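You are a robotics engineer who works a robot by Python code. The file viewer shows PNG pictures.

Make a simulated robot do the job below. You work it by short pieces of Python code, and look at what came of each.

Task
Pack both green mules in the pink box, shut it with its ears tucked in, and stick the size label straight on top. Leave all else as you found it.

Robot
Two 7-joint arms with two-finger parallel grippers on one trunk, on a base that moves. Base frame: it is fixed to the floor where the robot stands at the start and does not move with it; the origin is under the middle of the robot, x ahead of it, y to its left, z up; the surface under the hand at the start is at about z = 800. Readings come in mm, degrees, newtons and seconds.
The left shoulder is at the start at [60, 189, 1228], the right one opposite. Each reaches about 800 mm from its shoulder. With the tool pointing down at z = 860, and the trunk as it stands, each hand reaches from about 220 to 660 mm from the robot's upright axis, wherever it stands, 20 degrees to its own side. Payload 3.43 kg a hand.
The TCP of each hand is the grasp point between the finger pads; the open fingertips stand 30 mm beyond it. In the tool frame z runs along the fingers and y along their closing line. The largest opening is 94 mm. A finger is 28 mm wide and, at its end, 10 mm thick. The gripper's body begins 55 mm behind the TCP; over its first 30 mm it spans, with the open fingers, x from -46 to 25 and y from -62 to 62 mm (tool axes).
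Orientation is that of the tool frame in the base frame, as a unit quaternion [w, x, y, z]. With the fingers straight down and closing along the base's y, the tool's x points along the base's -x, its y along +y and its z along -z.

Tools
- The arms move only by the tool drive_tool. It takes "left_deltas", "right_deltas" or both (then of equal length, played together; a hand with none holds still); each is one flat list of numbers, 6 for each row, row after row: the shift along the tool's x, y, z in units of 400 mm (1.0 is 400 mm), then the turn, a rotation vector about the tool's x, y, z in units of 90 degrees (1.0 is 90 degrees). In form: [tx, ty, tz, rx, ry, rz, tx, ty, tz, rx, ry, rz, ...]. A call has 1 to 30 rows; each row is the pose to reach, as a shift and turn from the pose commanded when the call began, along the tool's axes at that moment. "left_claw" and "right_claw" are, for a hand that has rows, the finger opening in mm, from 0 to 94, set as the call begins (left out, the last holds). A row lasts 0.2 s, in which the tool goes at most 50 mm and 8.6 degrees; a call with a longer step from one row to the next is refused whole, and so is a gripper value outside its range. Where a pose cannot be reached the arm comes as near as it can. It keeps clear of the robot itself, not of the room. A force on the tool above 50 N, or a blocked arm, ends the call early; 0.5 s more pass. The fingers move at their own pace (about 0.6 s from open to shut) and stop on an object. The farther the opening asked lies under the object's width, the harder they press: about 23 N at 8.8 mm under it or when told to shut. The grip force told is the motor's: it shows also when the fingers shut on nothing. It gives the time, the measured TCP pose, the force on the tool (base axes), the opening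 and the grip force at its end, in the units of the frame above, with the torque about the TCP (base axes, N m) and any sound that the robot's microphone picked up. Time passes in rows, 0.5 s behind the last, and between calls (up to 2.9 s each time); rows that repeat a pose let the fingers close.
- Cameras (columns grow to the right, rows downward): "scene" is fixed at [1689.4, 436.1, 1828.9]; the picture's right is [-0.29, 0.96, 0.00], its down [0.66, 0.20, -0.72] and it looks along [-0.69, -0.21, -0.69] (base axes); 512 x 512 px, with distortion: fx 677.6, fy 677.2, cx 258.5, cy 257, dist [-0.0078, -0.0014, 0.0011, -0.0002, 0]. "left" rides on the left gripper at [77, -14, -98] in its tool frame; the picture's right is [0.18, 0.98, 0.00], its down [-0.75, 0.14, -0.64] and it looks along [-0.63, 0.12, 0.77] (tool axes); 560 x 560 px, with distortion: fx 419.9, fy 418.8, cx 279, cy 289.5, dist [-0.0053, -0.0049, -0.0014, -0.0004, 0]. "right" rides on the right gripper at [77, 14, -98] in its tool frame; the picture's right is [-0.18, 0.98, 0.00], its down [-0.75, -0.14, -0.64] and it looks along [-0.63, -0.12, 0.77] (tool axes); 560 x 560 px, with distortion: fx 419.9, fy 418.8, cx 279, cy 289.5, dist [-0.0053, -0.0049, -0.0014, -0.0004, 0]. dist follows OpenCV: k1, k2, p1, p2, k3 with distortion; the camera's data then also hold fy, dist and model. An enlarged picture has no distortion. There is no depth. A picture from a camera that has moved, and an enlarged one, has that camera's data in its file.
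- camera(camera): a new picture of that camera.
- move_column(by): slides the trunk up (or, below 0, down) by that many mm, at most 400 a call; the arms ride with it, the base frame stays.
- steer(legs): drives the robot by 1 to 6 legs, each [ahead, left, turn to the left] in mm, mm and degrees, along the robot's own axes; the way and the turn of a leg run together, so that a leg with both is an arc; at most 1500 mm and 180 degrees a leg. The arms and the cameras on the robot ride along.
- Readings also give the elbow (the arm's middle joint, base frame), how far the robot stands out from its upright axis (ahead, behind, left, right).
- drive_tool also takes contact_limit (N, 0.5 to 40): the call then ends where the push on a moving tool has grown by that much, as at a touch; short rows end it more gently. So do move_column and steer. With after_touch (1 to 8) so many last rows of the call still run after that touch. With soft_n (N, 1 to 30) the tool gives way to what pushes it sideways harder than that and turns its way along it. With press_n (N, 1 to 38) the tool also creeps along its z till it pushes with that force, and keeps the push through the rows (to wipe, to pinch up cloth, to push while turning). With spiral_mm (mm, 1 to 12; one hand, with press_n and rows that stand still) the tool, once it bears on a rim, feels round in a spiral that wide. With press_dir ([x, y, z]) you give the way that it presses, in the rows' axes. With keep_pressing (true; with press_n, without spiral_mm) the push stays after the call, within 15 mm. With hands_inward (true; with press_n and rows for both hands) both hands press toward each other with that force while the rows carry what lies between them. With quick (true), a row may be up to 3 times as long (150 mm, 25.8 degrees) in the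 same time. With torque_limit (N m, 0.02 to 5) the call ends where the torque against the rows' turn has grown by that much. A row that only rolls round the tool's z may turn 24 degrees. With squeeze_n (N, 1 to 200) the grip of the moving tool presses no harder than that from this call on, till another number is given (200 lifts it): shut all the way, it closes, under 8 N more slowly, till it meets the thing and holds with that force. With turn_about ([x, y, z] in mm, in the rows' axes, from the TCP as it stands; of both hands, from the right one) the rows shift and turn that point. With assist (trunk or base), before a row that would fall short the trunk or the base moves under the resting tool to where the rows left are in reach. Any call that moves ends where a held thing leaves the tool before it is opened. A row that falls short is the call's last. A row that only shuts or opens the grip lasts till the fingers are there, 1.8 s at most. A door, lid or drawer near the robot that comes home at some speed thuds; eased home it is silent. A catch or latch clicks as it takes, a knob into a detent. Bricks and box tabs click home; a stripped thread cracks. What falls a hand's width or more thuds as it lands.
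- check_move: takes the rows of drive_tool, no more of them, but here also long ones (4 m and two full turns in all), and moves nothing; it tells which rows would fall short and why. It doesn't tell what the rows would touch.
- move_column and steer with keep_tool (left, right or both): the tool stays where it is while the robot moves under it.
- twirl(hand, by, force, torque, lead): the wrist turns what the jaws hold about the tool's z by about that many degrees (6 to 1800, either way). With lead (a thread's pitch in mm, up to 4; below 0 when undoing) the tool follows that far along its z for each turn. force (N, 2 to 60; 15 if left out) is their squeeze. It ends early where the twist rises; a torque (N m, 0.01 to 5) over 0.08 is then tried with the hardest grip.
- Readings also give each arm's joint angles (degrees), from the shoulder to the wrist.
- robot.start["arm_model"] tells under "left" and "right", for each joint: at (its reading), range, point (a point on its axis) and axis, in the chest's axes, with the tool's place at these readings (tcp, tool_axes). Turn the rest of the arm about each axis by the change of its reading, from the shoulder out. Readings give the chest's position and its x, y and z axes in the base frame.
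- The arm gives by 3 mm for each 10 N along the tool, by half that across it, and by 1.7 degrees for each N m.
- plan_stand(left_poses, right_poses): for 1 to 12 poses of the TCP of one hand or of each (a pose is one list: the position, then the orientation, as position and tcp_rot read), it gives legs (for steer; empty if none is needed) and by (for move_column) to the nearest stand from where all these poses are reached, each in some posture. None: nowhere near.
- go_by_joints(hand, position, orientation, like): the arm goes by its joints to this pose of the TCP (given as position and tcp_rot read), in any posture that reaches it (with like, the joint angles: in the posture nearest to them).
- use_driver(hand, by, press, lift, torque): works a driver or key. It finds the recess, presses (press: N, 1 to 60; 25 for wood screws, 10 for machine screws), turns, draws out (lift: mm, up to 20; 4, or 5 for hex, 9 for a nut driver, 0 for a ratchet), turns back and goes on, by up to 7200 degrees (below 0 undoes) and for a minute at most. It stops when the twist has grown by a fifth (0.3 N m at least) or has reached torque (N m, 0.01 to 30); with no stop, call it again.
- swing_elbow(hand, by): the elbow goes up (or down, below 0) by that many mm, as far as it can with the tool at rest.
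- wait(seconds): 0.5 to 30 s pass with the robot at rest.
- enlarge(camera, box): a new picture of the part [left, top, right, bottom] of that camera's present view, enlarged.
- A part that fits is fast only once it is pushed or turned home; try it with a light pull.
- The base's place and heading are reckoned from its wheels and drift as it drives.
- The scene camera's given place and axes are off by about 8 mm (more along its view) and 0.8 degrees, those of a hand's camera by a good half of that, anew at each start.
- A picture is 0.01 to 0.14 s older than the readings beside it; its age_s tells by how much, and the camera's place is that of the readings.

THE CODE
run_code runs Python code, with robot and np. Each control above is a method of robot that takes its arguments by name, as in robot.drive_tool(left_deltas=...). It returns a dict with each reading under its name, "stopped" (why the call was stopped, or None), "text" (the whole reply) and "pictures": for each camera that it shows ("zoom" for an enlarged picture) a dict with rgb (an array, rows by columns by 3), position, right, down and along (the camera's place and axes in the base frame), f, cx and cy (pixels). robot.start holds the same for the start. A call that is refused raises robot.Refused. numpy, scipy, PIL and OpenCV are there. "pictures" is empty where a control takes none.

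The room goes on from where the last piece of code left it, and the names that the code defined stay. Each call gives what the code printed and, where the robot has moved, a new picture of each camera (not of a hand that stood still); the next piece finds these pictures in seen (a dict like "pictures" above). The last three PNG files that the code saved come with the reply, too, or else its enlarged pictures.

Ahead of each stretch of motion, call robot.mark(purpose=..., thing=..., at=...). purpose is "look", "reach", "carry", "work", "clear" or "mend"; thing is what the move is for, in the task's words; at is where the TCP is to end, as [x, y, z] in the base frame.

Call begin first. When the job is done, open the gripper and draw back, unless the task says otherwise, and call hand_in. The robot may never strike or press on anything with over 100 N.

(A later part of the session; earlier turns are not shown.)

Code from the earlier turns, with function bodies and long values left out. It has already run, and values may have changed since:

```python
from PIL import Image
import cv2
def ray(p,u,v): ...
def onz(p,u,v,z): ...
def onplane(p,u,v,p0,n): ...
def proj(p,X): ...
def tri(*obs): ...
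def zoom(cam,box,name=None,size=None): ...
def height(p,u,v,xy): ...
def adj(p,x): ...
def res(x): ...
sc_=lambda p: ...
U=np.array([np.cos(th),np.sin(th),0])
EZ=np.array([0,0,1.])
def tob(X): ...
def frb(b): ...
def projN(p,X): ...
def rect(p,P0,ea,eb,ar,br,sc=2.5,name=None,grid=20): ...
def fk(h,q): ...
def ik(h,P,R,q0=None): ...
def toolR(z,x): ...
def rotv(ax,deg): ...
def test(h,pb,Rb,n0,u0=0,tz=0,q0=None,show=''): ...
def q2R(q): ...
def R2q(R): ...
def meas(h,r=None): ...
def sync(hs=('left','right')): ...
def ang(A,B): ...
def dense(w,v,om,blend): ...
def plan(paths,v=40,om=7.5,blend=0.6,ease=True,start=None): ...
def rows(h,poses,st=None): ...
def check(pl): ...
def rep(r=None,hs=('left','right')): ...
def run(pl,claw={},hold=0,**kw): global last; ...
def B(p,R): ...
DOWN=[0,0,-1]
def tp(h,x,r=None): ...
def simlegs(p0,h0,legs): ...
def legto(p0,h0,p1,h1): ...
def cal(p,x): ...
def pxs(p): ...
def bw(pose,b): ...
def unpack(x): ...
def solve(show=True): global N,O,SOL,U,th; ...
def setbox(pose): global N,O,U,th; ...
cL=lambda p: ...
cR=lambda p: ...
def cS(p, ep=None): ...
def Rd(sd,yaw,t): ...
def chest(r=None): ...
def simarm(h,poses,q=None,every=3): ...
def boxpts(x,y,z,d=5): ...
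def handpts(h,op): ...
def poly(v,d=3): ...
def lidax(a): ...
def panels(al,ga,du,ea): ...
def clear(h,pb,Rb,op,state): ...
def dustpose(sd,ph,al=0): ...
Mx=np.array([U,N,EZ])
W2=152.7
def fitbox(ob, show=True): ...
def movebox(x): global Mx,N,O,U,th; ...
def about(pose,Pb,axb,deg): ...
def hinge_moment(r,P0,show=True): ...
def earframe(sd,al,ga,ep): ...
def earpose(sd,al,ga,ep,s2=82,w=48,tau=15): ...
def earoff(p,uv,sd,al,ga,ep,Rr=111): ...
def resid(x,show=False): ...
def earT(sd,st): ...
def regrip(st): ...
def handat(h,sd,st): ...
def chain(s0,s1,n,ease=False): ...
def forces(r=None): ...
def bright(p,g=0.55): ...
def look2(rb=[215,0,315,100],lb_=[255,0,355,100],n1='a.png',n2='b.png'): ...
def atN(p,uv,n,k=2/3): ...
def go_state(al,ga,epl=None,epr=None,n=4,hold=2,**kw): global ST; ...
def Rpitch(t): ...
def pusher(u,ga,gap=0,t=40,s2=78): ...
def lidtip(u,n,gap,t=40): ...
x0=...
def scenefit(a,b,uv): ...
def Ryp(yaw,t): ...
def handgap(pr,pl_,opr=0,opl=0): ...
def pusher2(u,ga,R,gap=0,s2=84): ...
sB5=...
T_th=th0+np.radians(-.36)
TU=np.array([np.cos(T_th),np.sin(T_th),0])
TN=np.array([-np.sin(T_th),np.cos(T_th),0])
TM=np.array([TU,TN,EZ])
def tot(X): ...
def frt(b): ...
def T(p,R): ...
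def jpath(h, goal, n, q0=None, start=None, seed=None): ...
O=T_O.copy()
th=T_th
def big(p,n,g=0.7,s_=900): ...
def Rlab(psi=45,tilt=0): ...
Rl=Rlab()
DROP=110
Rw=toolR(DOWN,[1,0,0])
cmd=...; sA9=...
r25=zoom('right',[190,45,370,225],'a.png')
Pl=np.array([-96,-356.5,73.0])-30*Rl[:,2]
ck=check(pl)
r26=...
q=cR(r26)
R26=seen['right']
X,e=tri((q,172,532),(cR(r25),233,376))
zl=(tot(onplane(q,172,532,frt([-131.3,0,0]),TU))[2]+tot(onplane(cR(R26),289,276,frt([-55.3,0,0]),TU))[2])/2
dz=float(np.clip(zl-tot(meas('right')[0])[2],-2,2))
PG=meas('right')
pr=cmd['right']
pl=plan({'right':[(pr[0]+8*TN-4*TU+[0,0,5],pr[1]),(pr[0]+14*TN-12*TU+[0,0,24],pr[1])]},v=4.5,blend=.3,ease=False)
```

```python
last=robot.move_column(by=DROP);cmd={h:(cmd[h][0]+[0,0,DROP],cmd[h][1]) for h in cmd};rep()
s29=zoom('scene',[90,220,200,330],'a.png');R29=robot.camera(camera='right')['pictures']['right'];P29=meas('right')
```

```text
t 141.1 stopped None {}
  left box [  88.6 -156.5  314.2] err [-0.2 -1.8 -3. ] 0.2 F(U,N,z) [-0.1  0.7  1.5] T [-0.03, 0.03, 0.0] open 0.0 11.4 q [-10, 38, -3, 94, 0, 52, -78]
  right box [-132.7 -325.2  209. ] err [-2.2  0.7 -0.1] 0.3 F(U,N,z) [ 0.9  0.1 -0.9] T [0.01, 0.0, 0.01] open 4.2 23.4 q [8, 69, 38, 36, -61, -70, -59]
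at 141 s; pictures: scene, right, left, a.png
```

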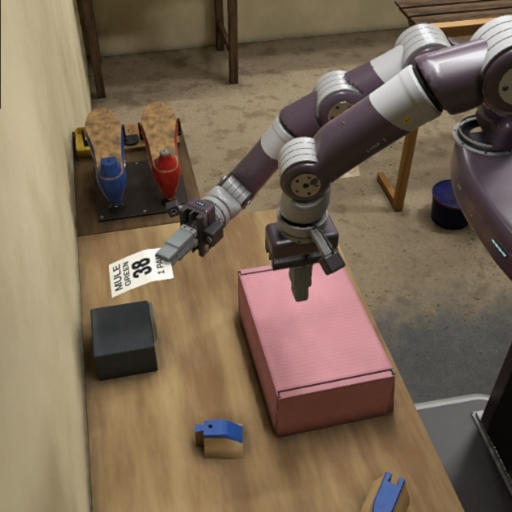

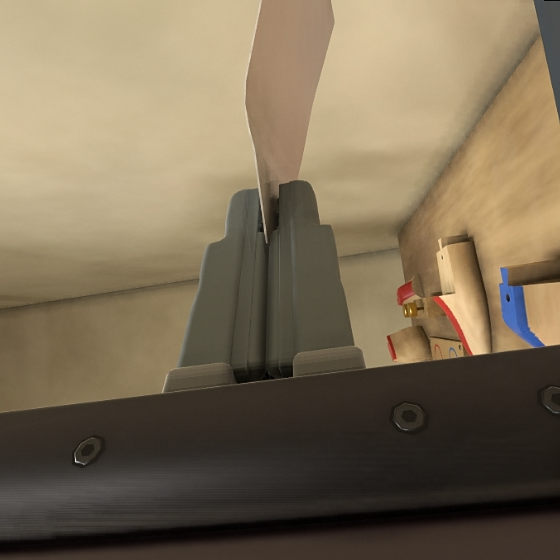

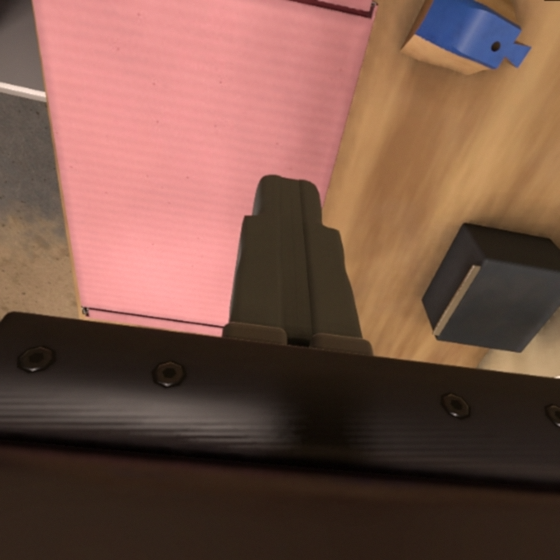

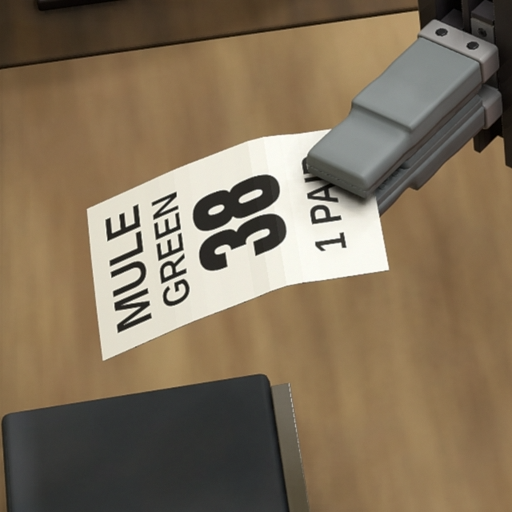

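```python
d=TM@(P29[0]-PG[0]);print('hand moved',d,'turn',ang(P29[1],PG[1]))
q=cS(s29);ua=-51.9+d[0];ub=-128.1+d[0]
print('near edge',[tot(onplane(q,*uv,frt([ua,0,0]),TU))[1:]-tot(P29[0])[1:] for uv in [(388,270),(303,283),(270,290),(190,320),(103,360)]])
print('far edge',[tot(onplane(q,*uv,frt([ub,0,0]),TU))[1:]-tot(P29[0])[1:] for uv in [(267,136),(248,140),(170,170),(87,208)]])
qr_=cR(R29)
for nm,a,b in [('corner+',(388,270),(274,241)),('kink-',(257,138),(246,95))]:
    X,e=tri((q,*a),(qr_,*b));print(nm,tot(X)-tot(P29[0]),e)
print('edge in right cam',[tot(onplane(qr_,*uv,frt([-131.3+d[0],0,0]),TU))[1:]-tot(P29[0])[1:] for uv in [(268,243),(257,175),(246,110),(245,90),(252,45),(261,0)]])
print('other edge',[tot(onplane(qr_,*uv,frt([-55.3+d[0],0,0]),TU))[1:]-tot(P29[0])[1:] for uv in [(299,172),(308,128),(313,100),(324,60),(334,22)]])
L29=seen['left'];ql=cL(L29)
print('lid front edge',[tob(onz(ql,*uv,914)) for uv in [(33,0),(55,170),(80,312)]],'back',[tob(onz(ql,*uv,914)) for uv in [(376,10),(352,110),(328,205)]])
l29=zoom('left',[60,280,150,370],'b.png');l29b=zoom('left',[310,0,400,90],'c.png')
```

```text
hand moved [-13.5  18.5 135. ] turn 0.1612735319360186
near edge [array([-9.2, -7.3]), array([-40.8,  -7.5]), array([-53.1,  -8.6]), array([-83.6, -17.9]), array([-117.4,  -31.9])]
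far edge [array([-45.4,  -0.9]), array([-52.8,  -1.6]), array([-83.8, -11.4]), array([-117.3,  -25. ])]
corner+ [ 74.6 -19.6   6.5] [10.1, 10.1]
kink- [-11.8 -50.2  -0.2] [1.3, 1.3]
edge in right cam [array([-9.5, -0.5]), array([-27.6,   0. ]), array([-45.7,   0.7]), array([-51.2,   0.3]), array([-63.4,  -3.2]), array([-75.6,  -7.2])]
other edge [array([-55.8,  -8. ]), array([-75. , -14.7]), array([-87.5, -18.7]), array([-105.1,  -26.1]), array([-122.1,  -33.1])]
lid front edge [array([109.3,   5.5, 114. ]), array([ -1.1,   7.6, 114. ]), array([-150.5,    4.6,  114. ])] back [array([ 143.3, -198.7,  114. ]), array([  84.9, -201.6,  114. ]), array([  11.4, -204.3,  114. ])]
at 141 s; pictures: b.png, c.png
```

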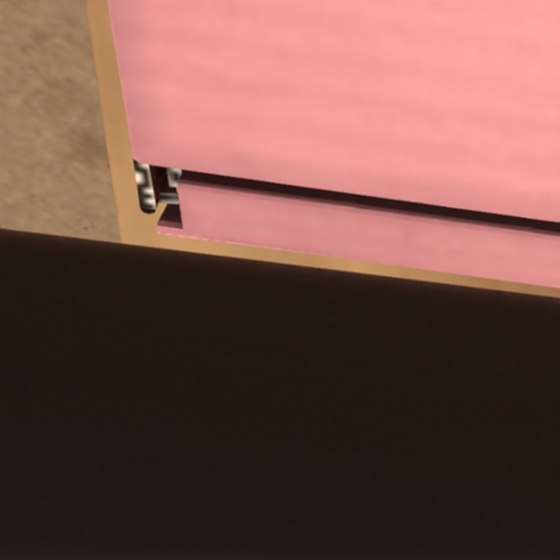

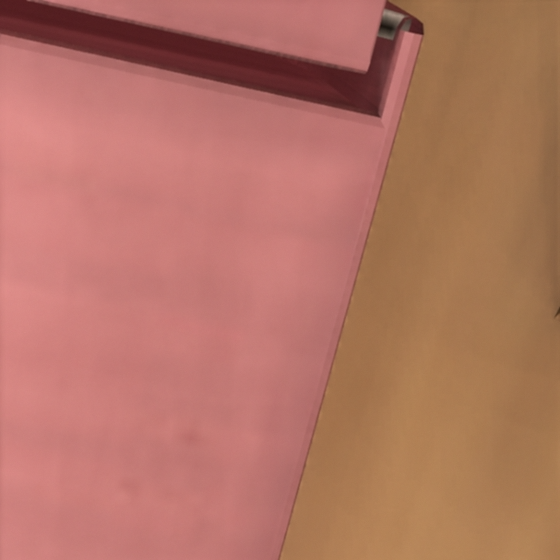

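```python
print('corners',tob(onz(cL(l29),157,235,914.5)),'side wall line',[tob(onz(cL(l29),*uv,915)) for uv in [(157,235),(560,290)]],'back corner',tob(onz(cL(l29b),422,35,913)),tob(onz(cL(l29b),281,558,913)))
x1=scenefit(sA9,sB5,[(478,182),(445,315),(75,392),(80,261),None,None]);print(x1-x0)
sD=zoom('scene',[228,245,358,345],'a.png')
LID=115.3
def placepose(u,n,tilt,h):
    Rt=Rlab(45,tilt);return np.array([u-23.4,n+57.5+9.4*np.cos(np.radians(tilt))-3,LID+h]),Rt
for u,n,tilt,h in [(0,-100,18,44),(-15,-90,12,30),(-30,-88,8,20),(-32,-85,8,18),(-35,-85,8,18),(-25,-88,12,26),(-35,-88,10,20)]:
    P,R=placepose(u,n,tilt,h);print(u,n,tilt,h,P,clear('right',P,R,10,(90,83,90,90)))
```

```text
corners [-157.1    0.2  114.5] side wall line [array([-156.6,   -0.1,  115. ]), array([-155.7,  -64. ,  115. ])] back corner [ 145.6 -199.3  113. ] [  97.6 -200.1  113. ]
shift [-0.71, -0.08, 0.92] res [0.8 0.7 0.1 1.4]
[-1.3  0.2  0.7]
0 -100 18 44 [-23.4 -36.6 159.3] {'fingers-lid': 21, 'body-lid': 6, 'body-flap': 6, 'body-tray': 6, 'cam-lid': 19, 'cam-flap': 24, 'cam-dust': 19, 'cam-ear': 24, 'cam-tray': 14}
-15 -90 12 30 [-38.4 -26.3 145.3] {'fingers-lid': 9, 'fingers-flap': 16, 'fingers-tray': 14, 'body-lid': 4, 'body-flap': 2, 'body-tray': 3, 'cam-lid': 11, 'cam-flap': 7, 'cam-dust': 12, 'cam-ear': 8, 'cam-tray': 3}
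-30 -88 8 20 [-53.4 -24.2 135.3] {'fingers-lid': 1, 'fingers-flap': 4, 'fingers-tray': 3, 'body-lid': 2, 'body-flap': 2, 'body-tray': 1, 'cam-lid': 25, 'cam-flap': 15, 'cam-ear': 14, 'cam-tray': 9}
-32 -85 8 18 [-55.4 -21.2 133.3] {'fingers-lid': 0, 'fingers-flap': 2, 'fingers-tray': 1, 'body-lid': 4, 'body-flap': 2, 'body-tray': 4, 'cam-flap': 16, 'cam-ear': 16, 'cam-tray': 11}
-35 -85 8 18 [-58.4 -21.2 133.3] {'fingers-lid': 1, 'fingers-flap': 2, 'fingers-tray': 1, 'body-lid': 4, 'body-flap': 2, 'body-dust': 25, 'body-ear': 24, 'body-tray': 3, 'cam-flap': 19, 'cam-ear': 19, 'cam-tray': 14}
-25 -88 12 26 [-48.4 -24.3 141.3] {'fingers-lid': 5, 'fingers-flap': 12, 'fingers-tray': 10, 'body-lid': 4, 'body-flap': 3, 'body-tray': 4, 'cam-lid': 20, 'cam-flap': 10, 'cam-dust': 21, 'cam-ear': 10, 'cam-tray': 4}
-35 -88 10 20 [-58.4 -24.2 135.3] {'fingers-lid': 1, 'fingers-flap': 5, 'fingers-tray': 4, 'body-lid': 3, 'body-flap': 1, 'body-dust': 23, 'body-ear': 23, 'body-tray': 2, 'cam-flap': 20, 'cam-ear': 19, 'cam-tray': 14}
at 141 s; pictures: a.png
```

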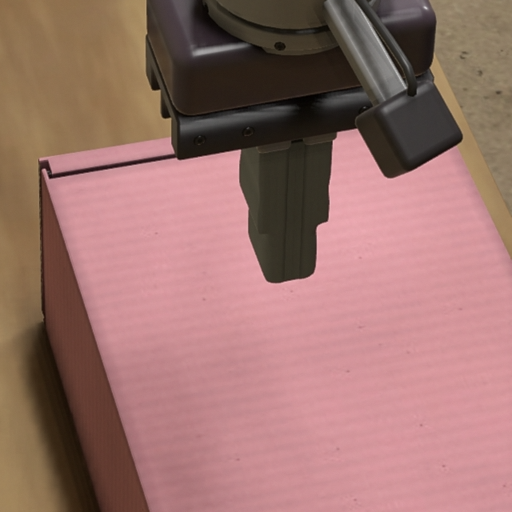

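```python
movebox([-2,0.2,0.8])
def placeB(u,n,tilt,h,yaw=0):
    Rt=rotv(EZ,yaw)@Rlab(45,tilt);return B([u-23.4,n+57.5+6.0,LID+h],Rt)
hi=placeB(0,-100,18,72);mid=(frb([-75,-190,212]),Mx.T@Rlab(45,7))
pl=plan({'right':[mid,hi],'left':[B([62,-147,250],Rw)]},v=32,om=5,blend=.6)
for (p,R),pr in zip(pl['left'],pl['right']): print(tob(p).round(0),tob(pr[0]).round(0),round(handgap(pr,(p,R),4,0)),clear('right',tob(pr[0]),Mx@pr[1],4,(90,83,90,90)))
ck=check(pl);print(ck)
if 'every row' in ck:
    robot.mark(purpose='carry',thing='size label',at=placeB(0,-100,18,48)[0].tolist())
    run(pl,hold=2);rep();s30=zoom('scene',[230,240,400,400],'a.png')
```

```text
[  88. -156.  313.] [-127. -309.  209.] 226 {}
[  85. -155.  307.] [-115. -283.  210.] 204 {}
[  83. -154.  301.] [-104. -257.  211.] 183 {}
[  80. -153.  295.] [ -92. -230.  211.] 156 {}
[  78. -152.  289.] [ -81. -204.  211.] 131 {}
[  75. -152.  282.] [ -71. -177.  209.] 110 {}
[  73. -151.  276.] [ -62. -150.  206.] 94 {}
[  70. -150.  270.] [ -52. -123.  201.] 83 {}
[  68. -149.  264.] [-43. -96. 197.] 77 {}
[  65. -148.  257.] [-34. -69. 193.] 82 {}
[  63. -147.  252.] [-27. -47. 189.] 91 {}
[  62. -147.  250.] [-23. -36. 187.] 95 {}
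every row is in reach
t 144.2 stopped None {}
  left box [  61.4 -148.2  248.6] err [ 0.1 -1.4 -1.4] 0.2 F(U,N,z) [-0.6  0.8 -0.3] T [-0.02, -0.01, 0.02] open 0.0 12.5 q [-14, 43, 1, 96, 0, 40, -73]
  right box [-23.6 -34.4 190.4] err [-1.2  1.7  3.1] 0.3 F(U,N,z) [-0.4  0.1 -1. ] T [0.02, -0.01, -0.02] open 4.2 22.7 q [-9, 23, 81, 87, -39, -86, -84]
at 144 s; pictures: scene, right, left, a.png
```

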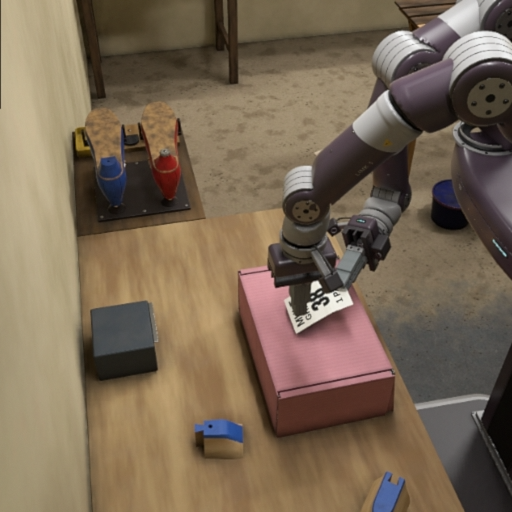

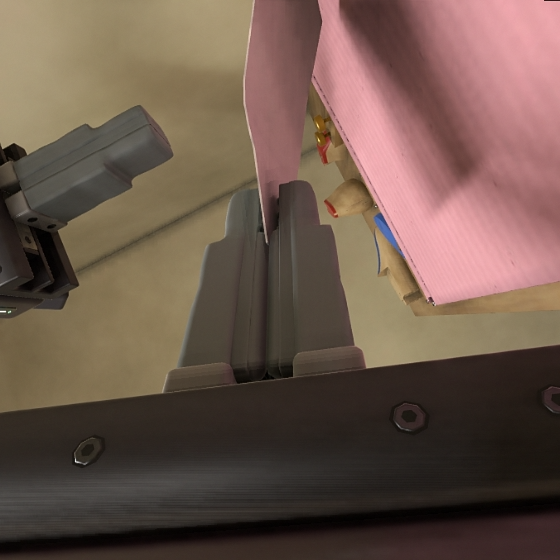

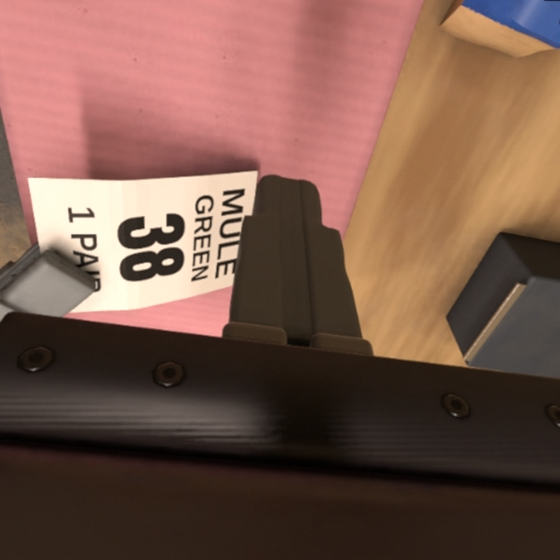

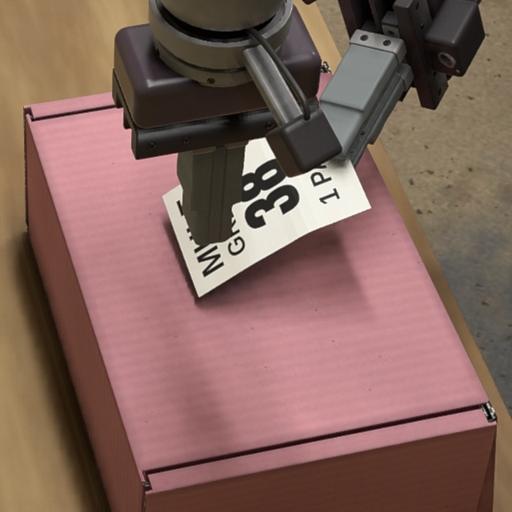

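```python
L30=seen['left'];R30=seen['right'];ql=cL(L30);qs=cS(s30);qr_=cR(R30)
l30=zoom('left',[10,140,290,340],'a.png')
xs=fitbox([(qs,[W2,0,114.5],(496,421),1),(qs,[W2,-200,114.5],(146,494),1),(qs,[-W2,-200,115],(24,107),1)])
P,R=meas('right')
def lab_tool(u,n): return PG[1].T@(frt([u,n,73.2])-PG[0])
for nm,(u,n) in dict(nearP=(-55.3,-345.6),nearM=(-131.3,-345.3)).items():
    X=P+R@lab_tool(u,n);print(nm,tob(X),'left px',proj(ql,X),'scene px',proj(qs,X),'right px',proj(qr_,X))
for z in (120,126,132):
    a=tob(onz(qs,199,297,800+z))-[xs[0],xs[1],0];b=tob(onz(qs,163,191,800+z+5))-[xs[0],xs[1],0];print(z,'scene far corners',a,b,'yaw %.1f'%np.degrees(np.arctan2(a[1]-b[1],a[0]-b[0])),'left',tob(onz(ql,258,171,800+z)))
for z in (180,186): print(z,'near corner left',tob(onz(ql,28,178,800+z)),'scene',tob(onz(qs,371,208,800+z))-[xs[0],xs[1],0])
print('lid back edge (left cam)',[tob(onz(ql,*uv,914)) for uv in [(423,0),(346,250)]])
```

```text
shift [-0.12, -1.24, 0.44] res [1.2 1.3 0.5]
nearP [ 37.8 -43.5 186.4] left px [ 33.8 184.8] scene px [366.3 200. ] right px [295.7 280.3]
nearM [-38.2 -42.8 186.9] left px [ 57.9 314.2] scene px [325.1 108. ] right px [267.  250.1]
120 scene far corners [  32.3 -136.   120. ] [ -50.  -135.8  125. ] yaw -0.2 left [  32.  -138.1  120. ]
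126 scene far corners [  37.2 -137.7  126. ] [ -44.6 -137.5  131. ] yaw -0.2 left [  34.7 -137.9  126. ]
132 scene far corners [  42.  -139.4  132. ] [ -39.2 -139.2  137. ] yaw -0.2 left [  37.3 -137.7  132. ]
180 near corner left [ 36.9 -38.2 180. ] scene [ 39.  -39.1 180. ]
186 near corner left [ 40.3 -41.4 186. ] scene [ 44.1 -41.6 186. ]
lid back edge (left cam) [array([ 127.3, -201.5,  114. ]), array([ -15.7, -205.9,  114. ])]
at 144 s; pictures: a.png
```

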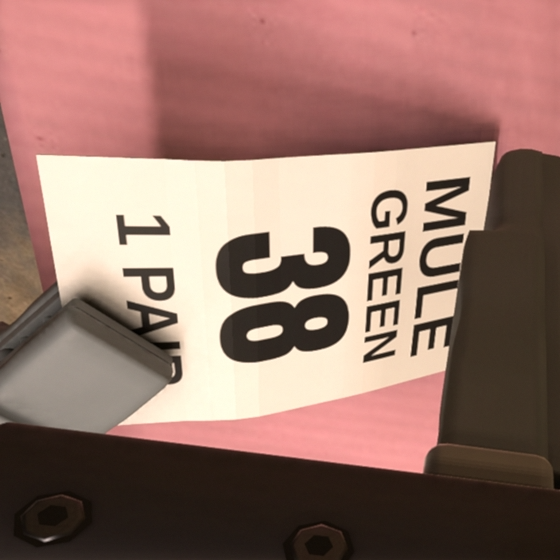

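```python
Rt=rotv(EZ,0.6)@Rlab(45,18)
wr=[B([-22.5,-52,184],Rt),B([-22.5,-46.5,163],Rt)]
pl=plan({'right':wr,'left':[B([25,-147,215],Rw),B([0,-147,LID+30+24],Rw)]},v=14,om=5,blend=.3)
print(min(round(handgap(pr,pl_,4,0)) for pl_,pr in zip(pl['left'],pl['right'])),clear('right',tob(wr[-1][0]),Rt,4,(90,83,90,90)))
ck=check(pl);print(ck)
if 'every row' in ck:
    robot.mark(purpose='carry',thing='size label',at=wr[-1][0].tolist())
    run(pl,hold=2);rep();print(forces());s31=zoom('scene',[250,260,390,380],'a.png');l31=zoom('left',[0,60,360,340],'b.png')
```

```text
52 {'body-lid': 10, 'body-flap': 13, 'body-tray': 11, 'cam-lid': 22, 'cam-dust': 22, 'cam-tray': 17}
every row is in reach
t 146.4 stopped None {}
  left box [  -1.8 -147.6  167.5] err [-1.3 -1.5 -1.8] 0.2 F(U,N,z) [0.9 0.9 0. ] T [-0.01, 0.02, -0.02] open 0.0 11.7 q [-21, 55, 4, 87, 0, 35, -66]
  right box [-23.  -44.4 164.7] err [-1.5  1.6  1.7] 0.3 F(U,N,z) [-0.2 -0.4 -0.7] T [0.01, 0.0, 0.0] open 4.2 22.4 q [-9, 30, 80, 80, -40, -85, -84]
{'left': array([ 0.1, -0.2, -0.1]), 'right': array([-0. ,  0.1, -0.2])}
at 146 s; pictures: scene, right, left, a.png, b.png
```

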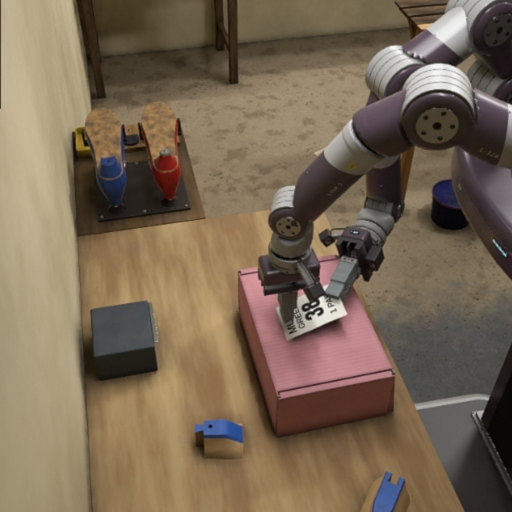

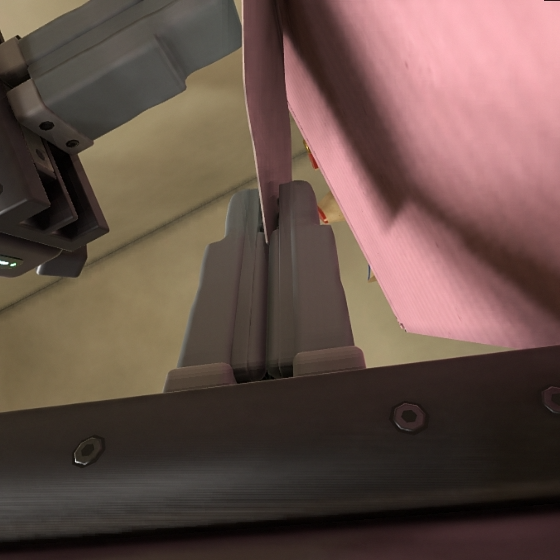

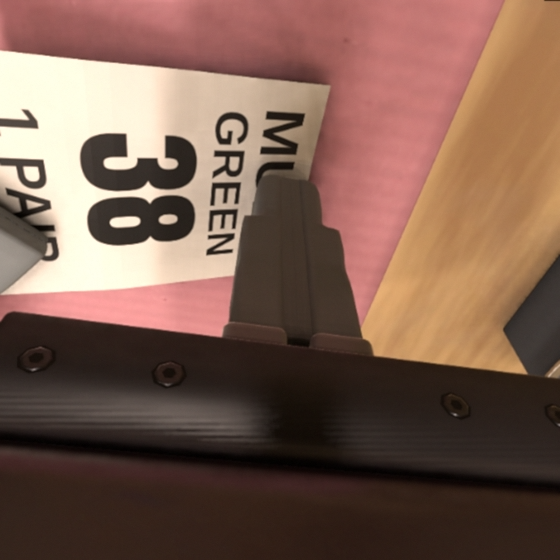

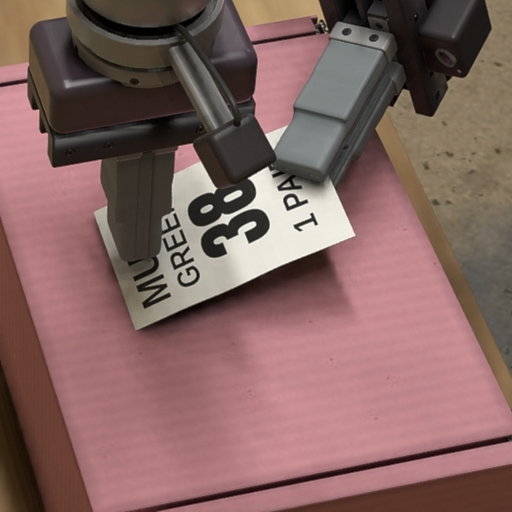

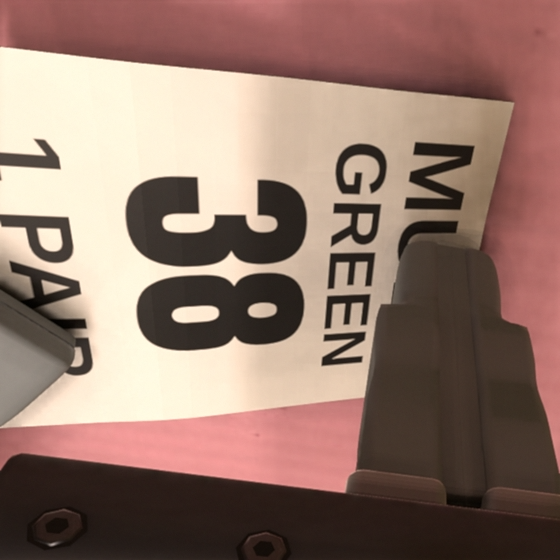

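```python
L31=seen['left'];ql=cL(L31);q31=cL(l31);qs=cS(s31)
def yawof(a,b): return np.degrees(np.arctan2(a[1]-b[1],a[0]-b[0]))
a,b=tob(onz(q31,514,102,916)),tob(onz(q31,481,250,916));print('label far edge',a,b,yawof(a,b))
a,b=tob(onz(ql,504,0,914)),tob(onz(ql,362,342,914));print('lid back edge',a,b,yawof(a,b))
a,b=tob(onz(qs,136,329,916)),tob(onz(qs,95,212,916));print('scene label',a,b,yawof(a,b))
a,b=tob(onz(qs,93,511,914.5)),tob(onz(qs,0,215,914.5));print('scene lid',a,b,yawof(a,b))
```

```text
label far edge [  37.9 -154.8  116. ] [   2.8 -155.6  116. ] 1.2554647479090457
lid back edge [  71.1 -201.5  114. ] [ -83.5 -205.   114. ] 1.3104931692636987
scene label [  39.5 -155.2  116. ] [ -38.4 -155.2  116. ] 0.011774427973318251
scene lid [ 135.9 -201.5  114.5] [ -48.4 -201.8  114.5] 0.08593905702635155
at 146 s; pictures: none, as the robot has not moved
```

```python
robot.mark(purpose='work',thing='size label',at=frb([0,-144,LID+30]).tolist())
pl=plan({'left':[B([1.5,-143.5,LID+30+4.5],Rw)]},v=8)
run(pl);rep();print(forces())
pL=cmd['left'];run({'left':[pL]*5},press_n=10,keep_pressing=True);rep();print(forces());print([l for l in last['text'].split('\n') if 'sound' in l])
s32=zoom('scene',[250,260,390,380],'a.png')
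```

```text
t 147.7 stopped None {}
  left box [   1.8 -145.1  149.9] err [ 1.  -1.2  0.1] 0.3 F(U,N,z) [0.5 1.9 5.5] T [0.08, -0.02, -0.07] open 0.0 11.6 q [-21, 56, 4, 87, 0, 32, -66]
  right box [-22.9 -45.8 164.4] err [-0.7  0.4  1.4] 0.4 F(U,N,z) [ 0.6 -3.6 -3.3] T [0.08, 0.05, 0.0] open 4.2 22.9 q [-9, 30, 80, 80, -40, -85, -84]
{'left': array([0.5, 1.9, 5.5]), 'right': array([ 0.6, -3.6, -3.3])}
t 148.8 stopped None {}
  left box [   0.5 -144.1  149.1] err [-0.6 -1.  -0.7] 0.2 F(U,N,z) [1.3 3.4 9.9] T [0.12, -0.02, -0.07] open 0.0 12.4 q [-21, 56, 5, 87, 0, 32, -66]
  right box [-21.4 -47.  164.8] err [1.2 0.1 1.8] 0.4 F(U,N,z) [ 0.2 -4.5 -4.2] T [0.11, 0.04, -0.03] open 4.3 22.6 q [-9, 30, 80, 80, -40, -85, -84]
{'left': array([0.8, 2.8, 8.4]), 'right': array([ 0.2, -4.5, -3.8])}
[]
at 149 s; pictures: scene, left, a.png
```

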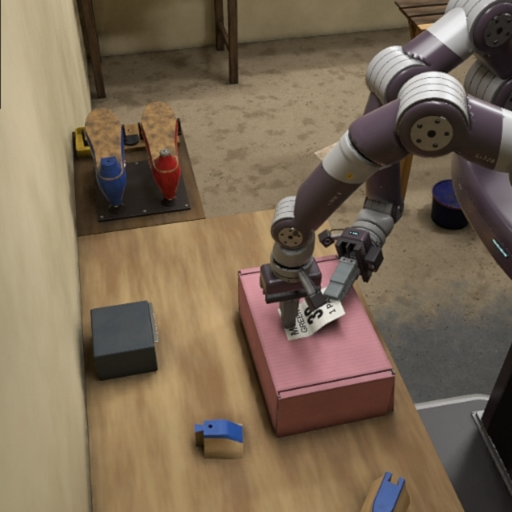

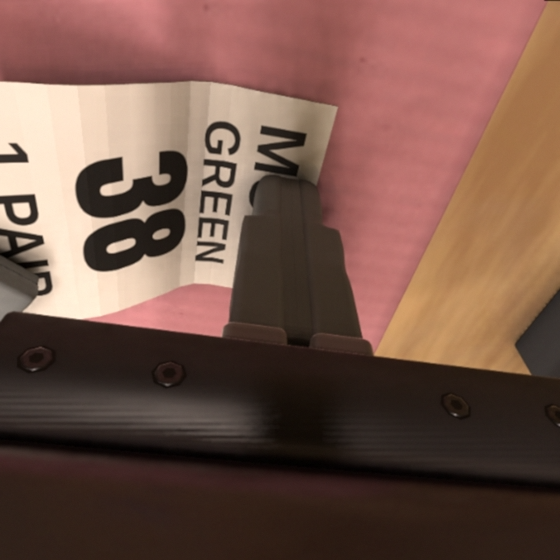

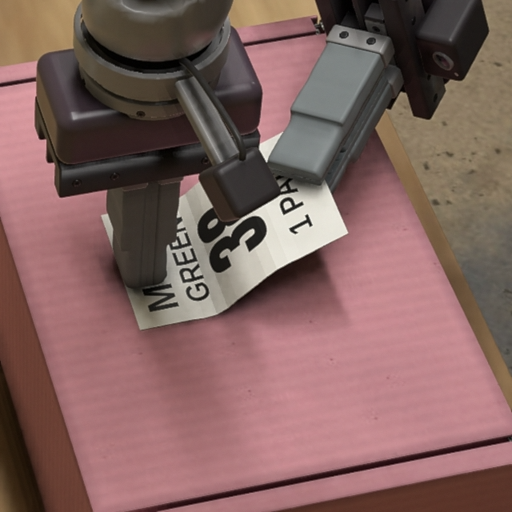

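```python
qs=cS(s32);a,b,c=[tob(onz(qs,*uv,916.5)) for uv in [(140,330),(101,215),(219,316)]];print(a,b,c,yawof(a,b))
pR=cmd['right'];zR=pR[1][:,2]
pl=plan({'right':[(pR[0]-40*zR-[0,0,2],pR[1]),(pR[0]-95*zR-25*U+[0,0,12],pR[1])]},v=16,blend=.4)
pl['right']=[pR]*2+pl['right']
for p,R in pl['right'][::2]: print(tob(p).round(0),clear('right',tob(p),Mx@R,18,(90,83,90,90)))
ck=check(pl);print(ck)
if 'every row' in ck:
    robot.mark(purpose='clear',thing='size label',at=pl['right'][-1][0].tolist())
    run(pl,claw={'right':18});rep();print(forces());s33=zoom('scene',[250,260,390,380],'a.png');L33=robot.camera(camera='left')['pictures']['left'];Image.fromarray(L33['rgb']).save('b.png')
```

```text
[  40.9 -153.6  116.5] [ -35.3 -153.   116.5] [  41.  -114.2  116.5] -0.5234903344786039
[-22. -46. 163.] {'fingers-lid': 21, 'body-lid': 10, 'body-flap': 13, 'body-tray': 11, 'cam-lid': 22, 'cam-dust': 22, 'cam-tray': 17}
[-29. -40. 165.] {'fingers-lid': 22, 'body-lid': 11, 'body-flap': 13, 'body-tray': 11, 'cam-tray': 20}
[-51. -21. 170.] {'body-lid': 22, 'body-flap': 21, 'body-tray': 21}
[-76.  -6. 180.] {}
[-100.    8.  190.] {}
[-115.   17.  196.] {}
every row is in reach
t 153.0 stopped None {}
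  left box [   1.7 -143.9  147. ] err [ 0.3 -0.2 -2.8] 0.1 F(U,N,z) [-0.4  3.7  8.6] T [0.07, -0.03, 0.0] open 0.0 11.7 q [-21, 57, 5, 87, 0, 32, -66]
  right box [-115.5   18.4  196.7] err [-1.   1.4  0.9] 0.3 F(U,N,z) [-0.2  0.5 -0.1] T [0.05, -0.02, 0.01] open 18.3 0.0 q [24, 19, 84, 93, -71, -82, -93]
{'left': array([-0.4,  3.7,  8.6]), 'right': array([-0.2,  0.5, -0.1])}
at 153 s; pictures: scene, right, a.png, b.png
```

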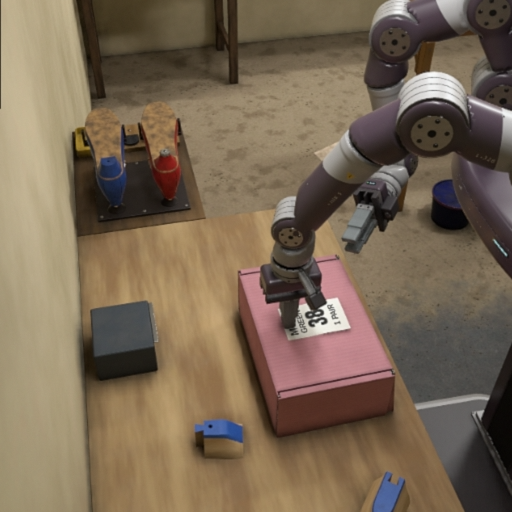

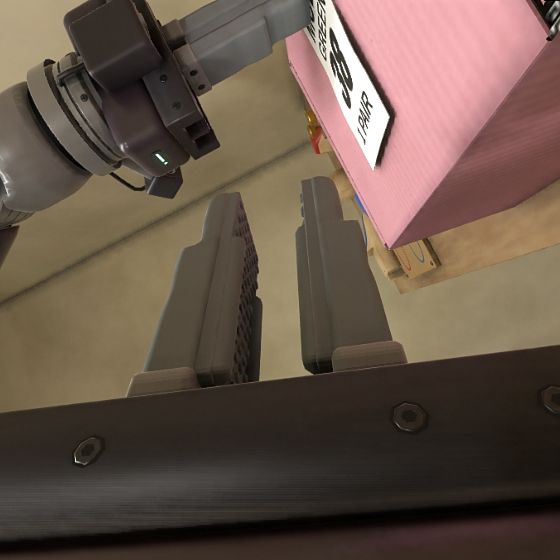

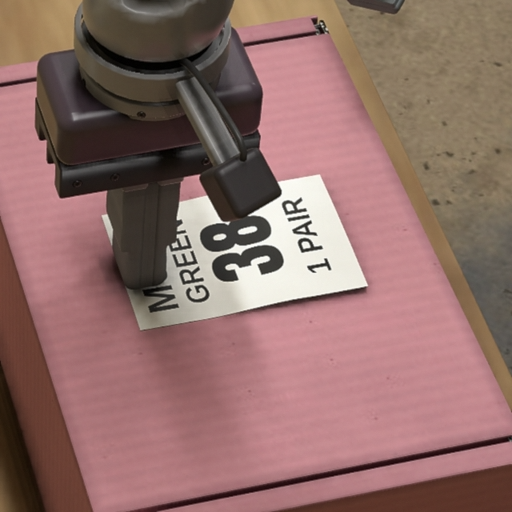

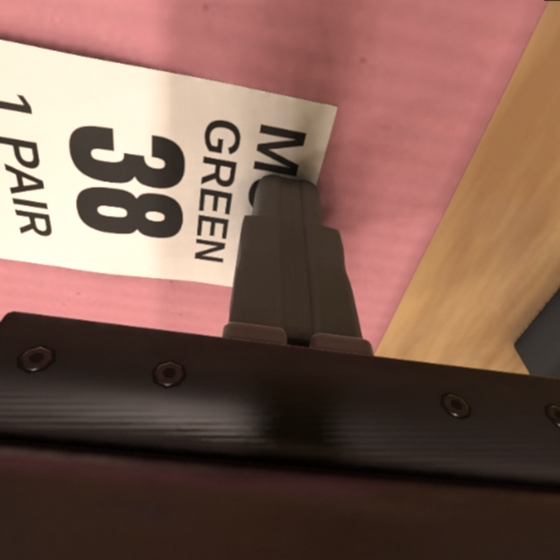

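```python
def dab(u,n,f=12,rows_=5):
    p=tob(meas('left')[0]);cmd['left']=(frb([p[0],p[1],p[2]-2.5]),cmd['left'][1])
    run(plan({'left':[B([p[0],p[1],154],Rw),B([u,n,154],Rw),B([u,n,148.5],Rw)]},v=18,blend=.25,ease=False))
    pL=cmd['left'];run({'left':[pL]*rows_},press_n=f);rep(hs=['left']);print(forces()['left'])
robot.mark(purpose='work',thing='size label',at=frb([2,-96,LID+31]).tolist())
dab(2,-96);r34=zoom('right',[270,0,440,180],'a.png')
robot.mark(purpose='work',thing='size label',at=frb([2,-54,LID+31]).tolist())
dab(2,-54);r35=zoom('right',[270,0,440,180],'b.png');s35=zoom('scene',[250,260,390,380],'c.png')
```

```text
t 155.4 stopped None {}
  left box [  1.5 -95.  148. ] err [-0.9  0.6 -0.5] 0.2 F(U,N,z) [ 2.8  0.7 12.8] T [0.03, -0.05, -0.02] open 0.0 11.9 q [-24, 50, 9, 97, 0, 24, -63]
[ 2.4  0.7 10.5]
t 157.7 stopped None {}
  left box [ -0.2 -56.2 148.8] err [-0.8 -3.   0.3] 0.3 F(U,N,z) [-0.5 -0.2 10.1] T [-0.02, -0.02, -0.03] open 0.0 11.9 q [-27, 45, 12, 105, 0, 18, -61]
[ 0.2 -1.1 10.7]
at 158 s; pictures: scene, left, a.png, b.png, c.png
```

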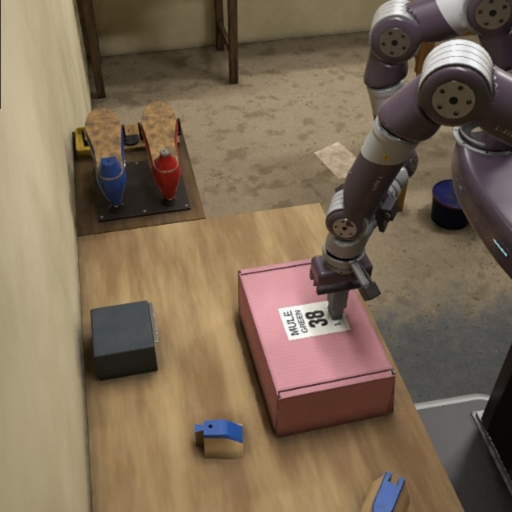

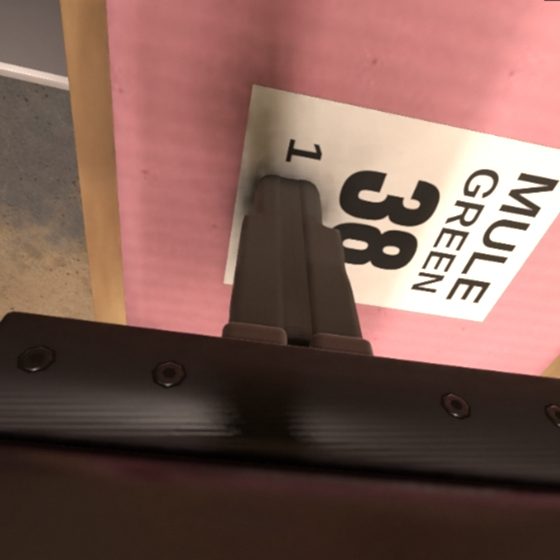

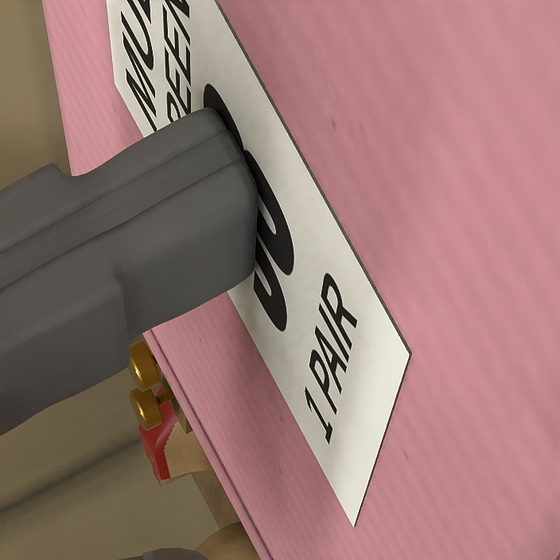

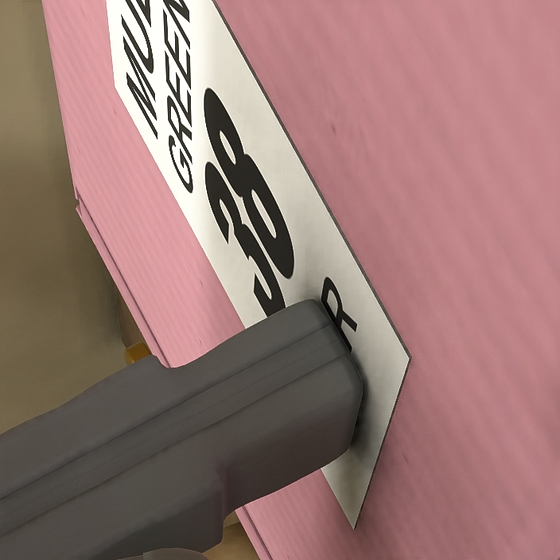

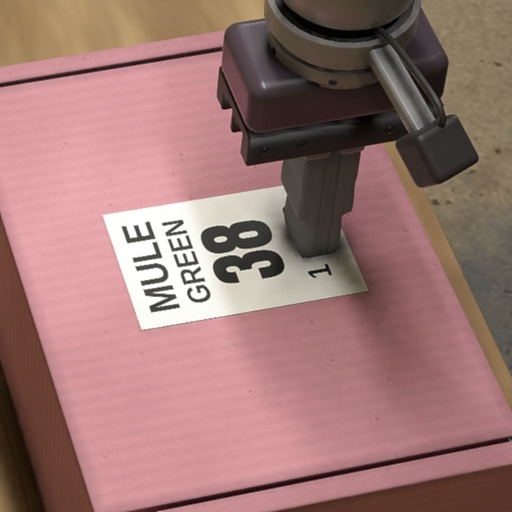

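```python
p=tob(meas('left')[0]);cmd['left']=(frb([p[0],p[1],p[2]-2.5]),cmd['left'][1]);pR=cmd['right']
pl=plan({'left':[B([p[0]+3,p[1],195],Rw),B([170,-30,290],toolR(DOWN,[.7,.7,0]))],'right':[(pR[0]-50*U+[0,0,50],pR[1])]},v=36,blend=.5)
ck=check(pl);print(ck,min(round(handgap(pr,pl_,94,94)) for pl_,pr in zip(pl['left'],pl['right'])))
if 'every row' in ck:
    robot.mark(purpose='clear',thing='size label',at=pl['left'][-1][0].tolist())
    run({h:w[:1] for h,w in pl.items()})
    run({h:w[1:] for h,w in pl.items()},claw={'left':94,'right':94},hold=2);rep()
    sF=zoom('scene',[225,245,405,440],'a.png');sG=zoom('scene',[265,285,365,355],'b.png');sH=zoom('scene',[340,350,425,435],'c.png')
```

```text
every row is in reach 52
t 160.6 stopped None {}
  left box [172.2 -28.9 287.5] err [ 1.4  2.1 -2.5] 0.3 F(U,N,z) [-0.2  0.2 -0.2] T [-0.0, 0.01, -0.01] open 94.1 0.0 q [0, 16, 10, 125, 0, 29, -43]
  right box [-165.2   17.2  246.7] err [-0.1  0.5  0.9] 0.3 F(U,N,z) [-0.2 -0.4  0.7] T [-0.03, 0.02, 0.03] open 94.2 0.1 q [38, 10, 76, 102, -86, -78, -85]
at 161 s; pictures: scene, right, left, a.png, b.png, c.png
```

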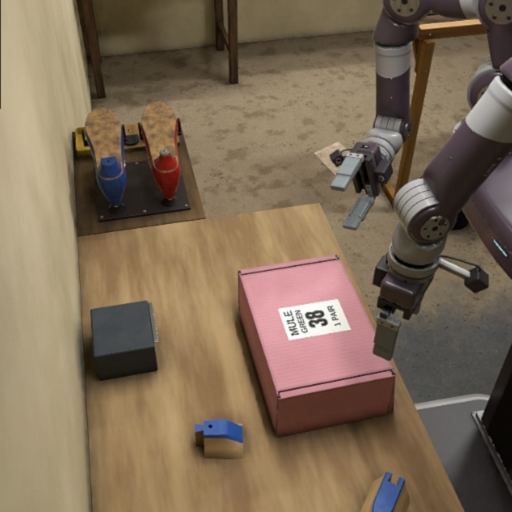

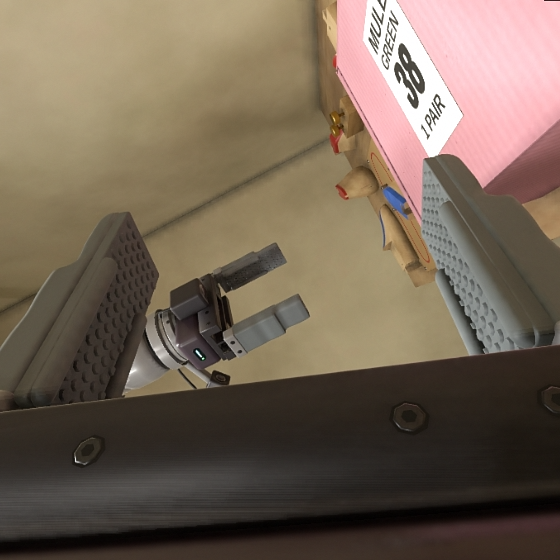

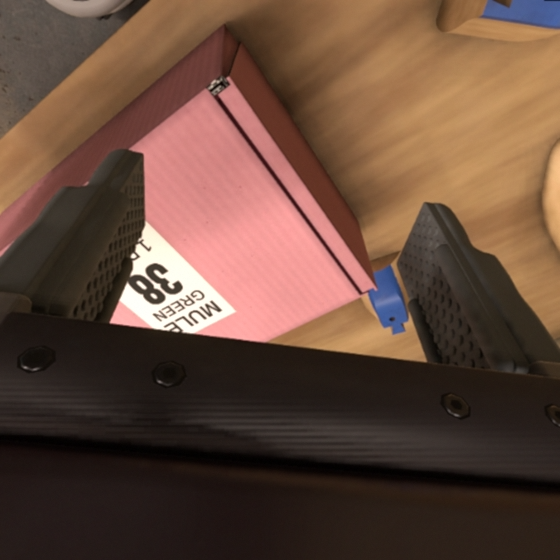

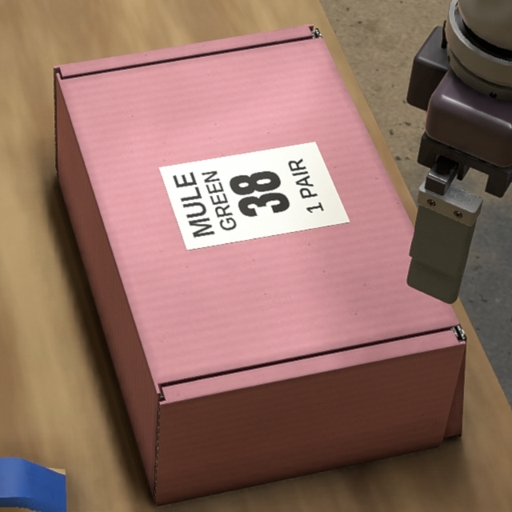

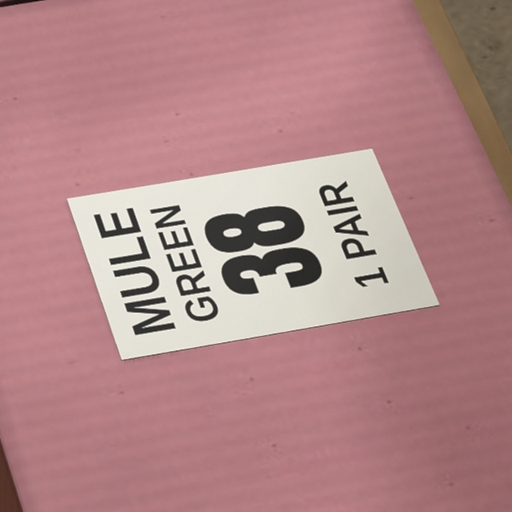

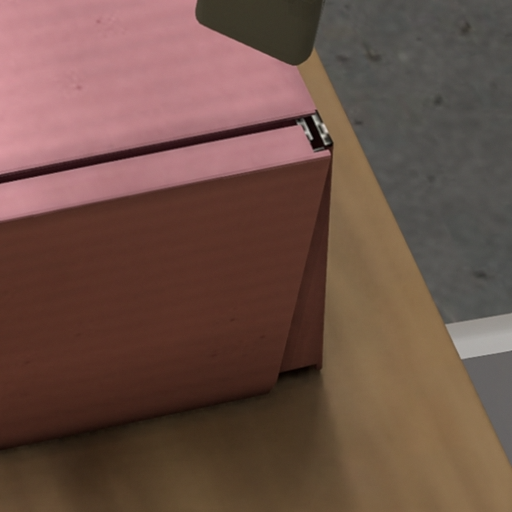

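```python
q=cS(sF);xs=fitbox([(q,[W2,0,114.5],(466,340),1),(q,[W2,0,0],(441,443),1),(q,[W2,-200,0],(157,504),1),(q,[W2,-200,114.5],(161,405),1),(q,[-W2,-200,115],(55,69),1),(q,[-W2,0,115],(311,26),1)]);movebox(xs)
q=cS(sG);C=[tob(onz(q,*uv,916)) for uv in [(67,198),(373,149),(440,305),(122,359)]];print(np.array(C),'yaw',yawof(C[3],C[0]),yawof(C[2],C[1]),'centre',np.mean(C,0))
X=tob(onplane(cS(sH),321,366,frb([150,0,0]),U));Y=tob(onplane(cS(sH),333,143,frb([150,0,0]),U));print('flap',X,Y,np.degrees(np.arctan2(Y[2]-X[2],X[1]-Y[1])))
print('box from its start',tot(O),np.degrees(th-T_th))
last=robot.wait(seconds=3);sH2=zoom('scene',[340,350,425,435],'c.png');print(np.abs(cv2.GaussianBlur(sH2['rgb'],(9,9),0).astype(float)-cv2.GaussianBlur(sH['rgb'],(9,9),0)).max())
```

```text
shift [0.08, -0.67, 0.54] res [1.4 1.1 0.8 1.8 1.6 0.9]
[[ -37.4 -151.   116. ]
 [ -34.8  -36.5  116. ]
 [  41.3  -38.   116. ]
 [  38.9 -152.3  116. ]] yaw -0.985231411567249 -1.17725314264463 centre [  2.  -94.5 116. ]
flap [150.   16.5   1.5] [150.    2.  114.8] 82.73010099623637
box from its start [1.5 6.7 0. ] 1.1778044826992187
28.0
at 164 s; pictures: scene, c.png
```

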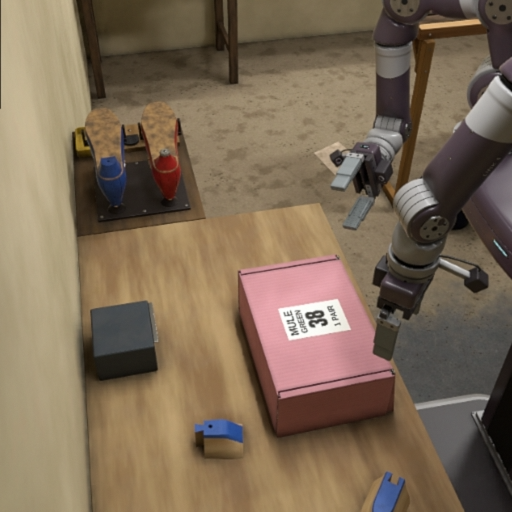

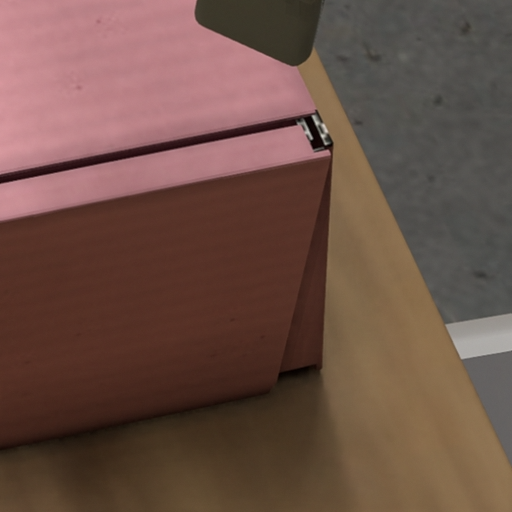

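Request:
hand_in()

```text
Handed in.
```

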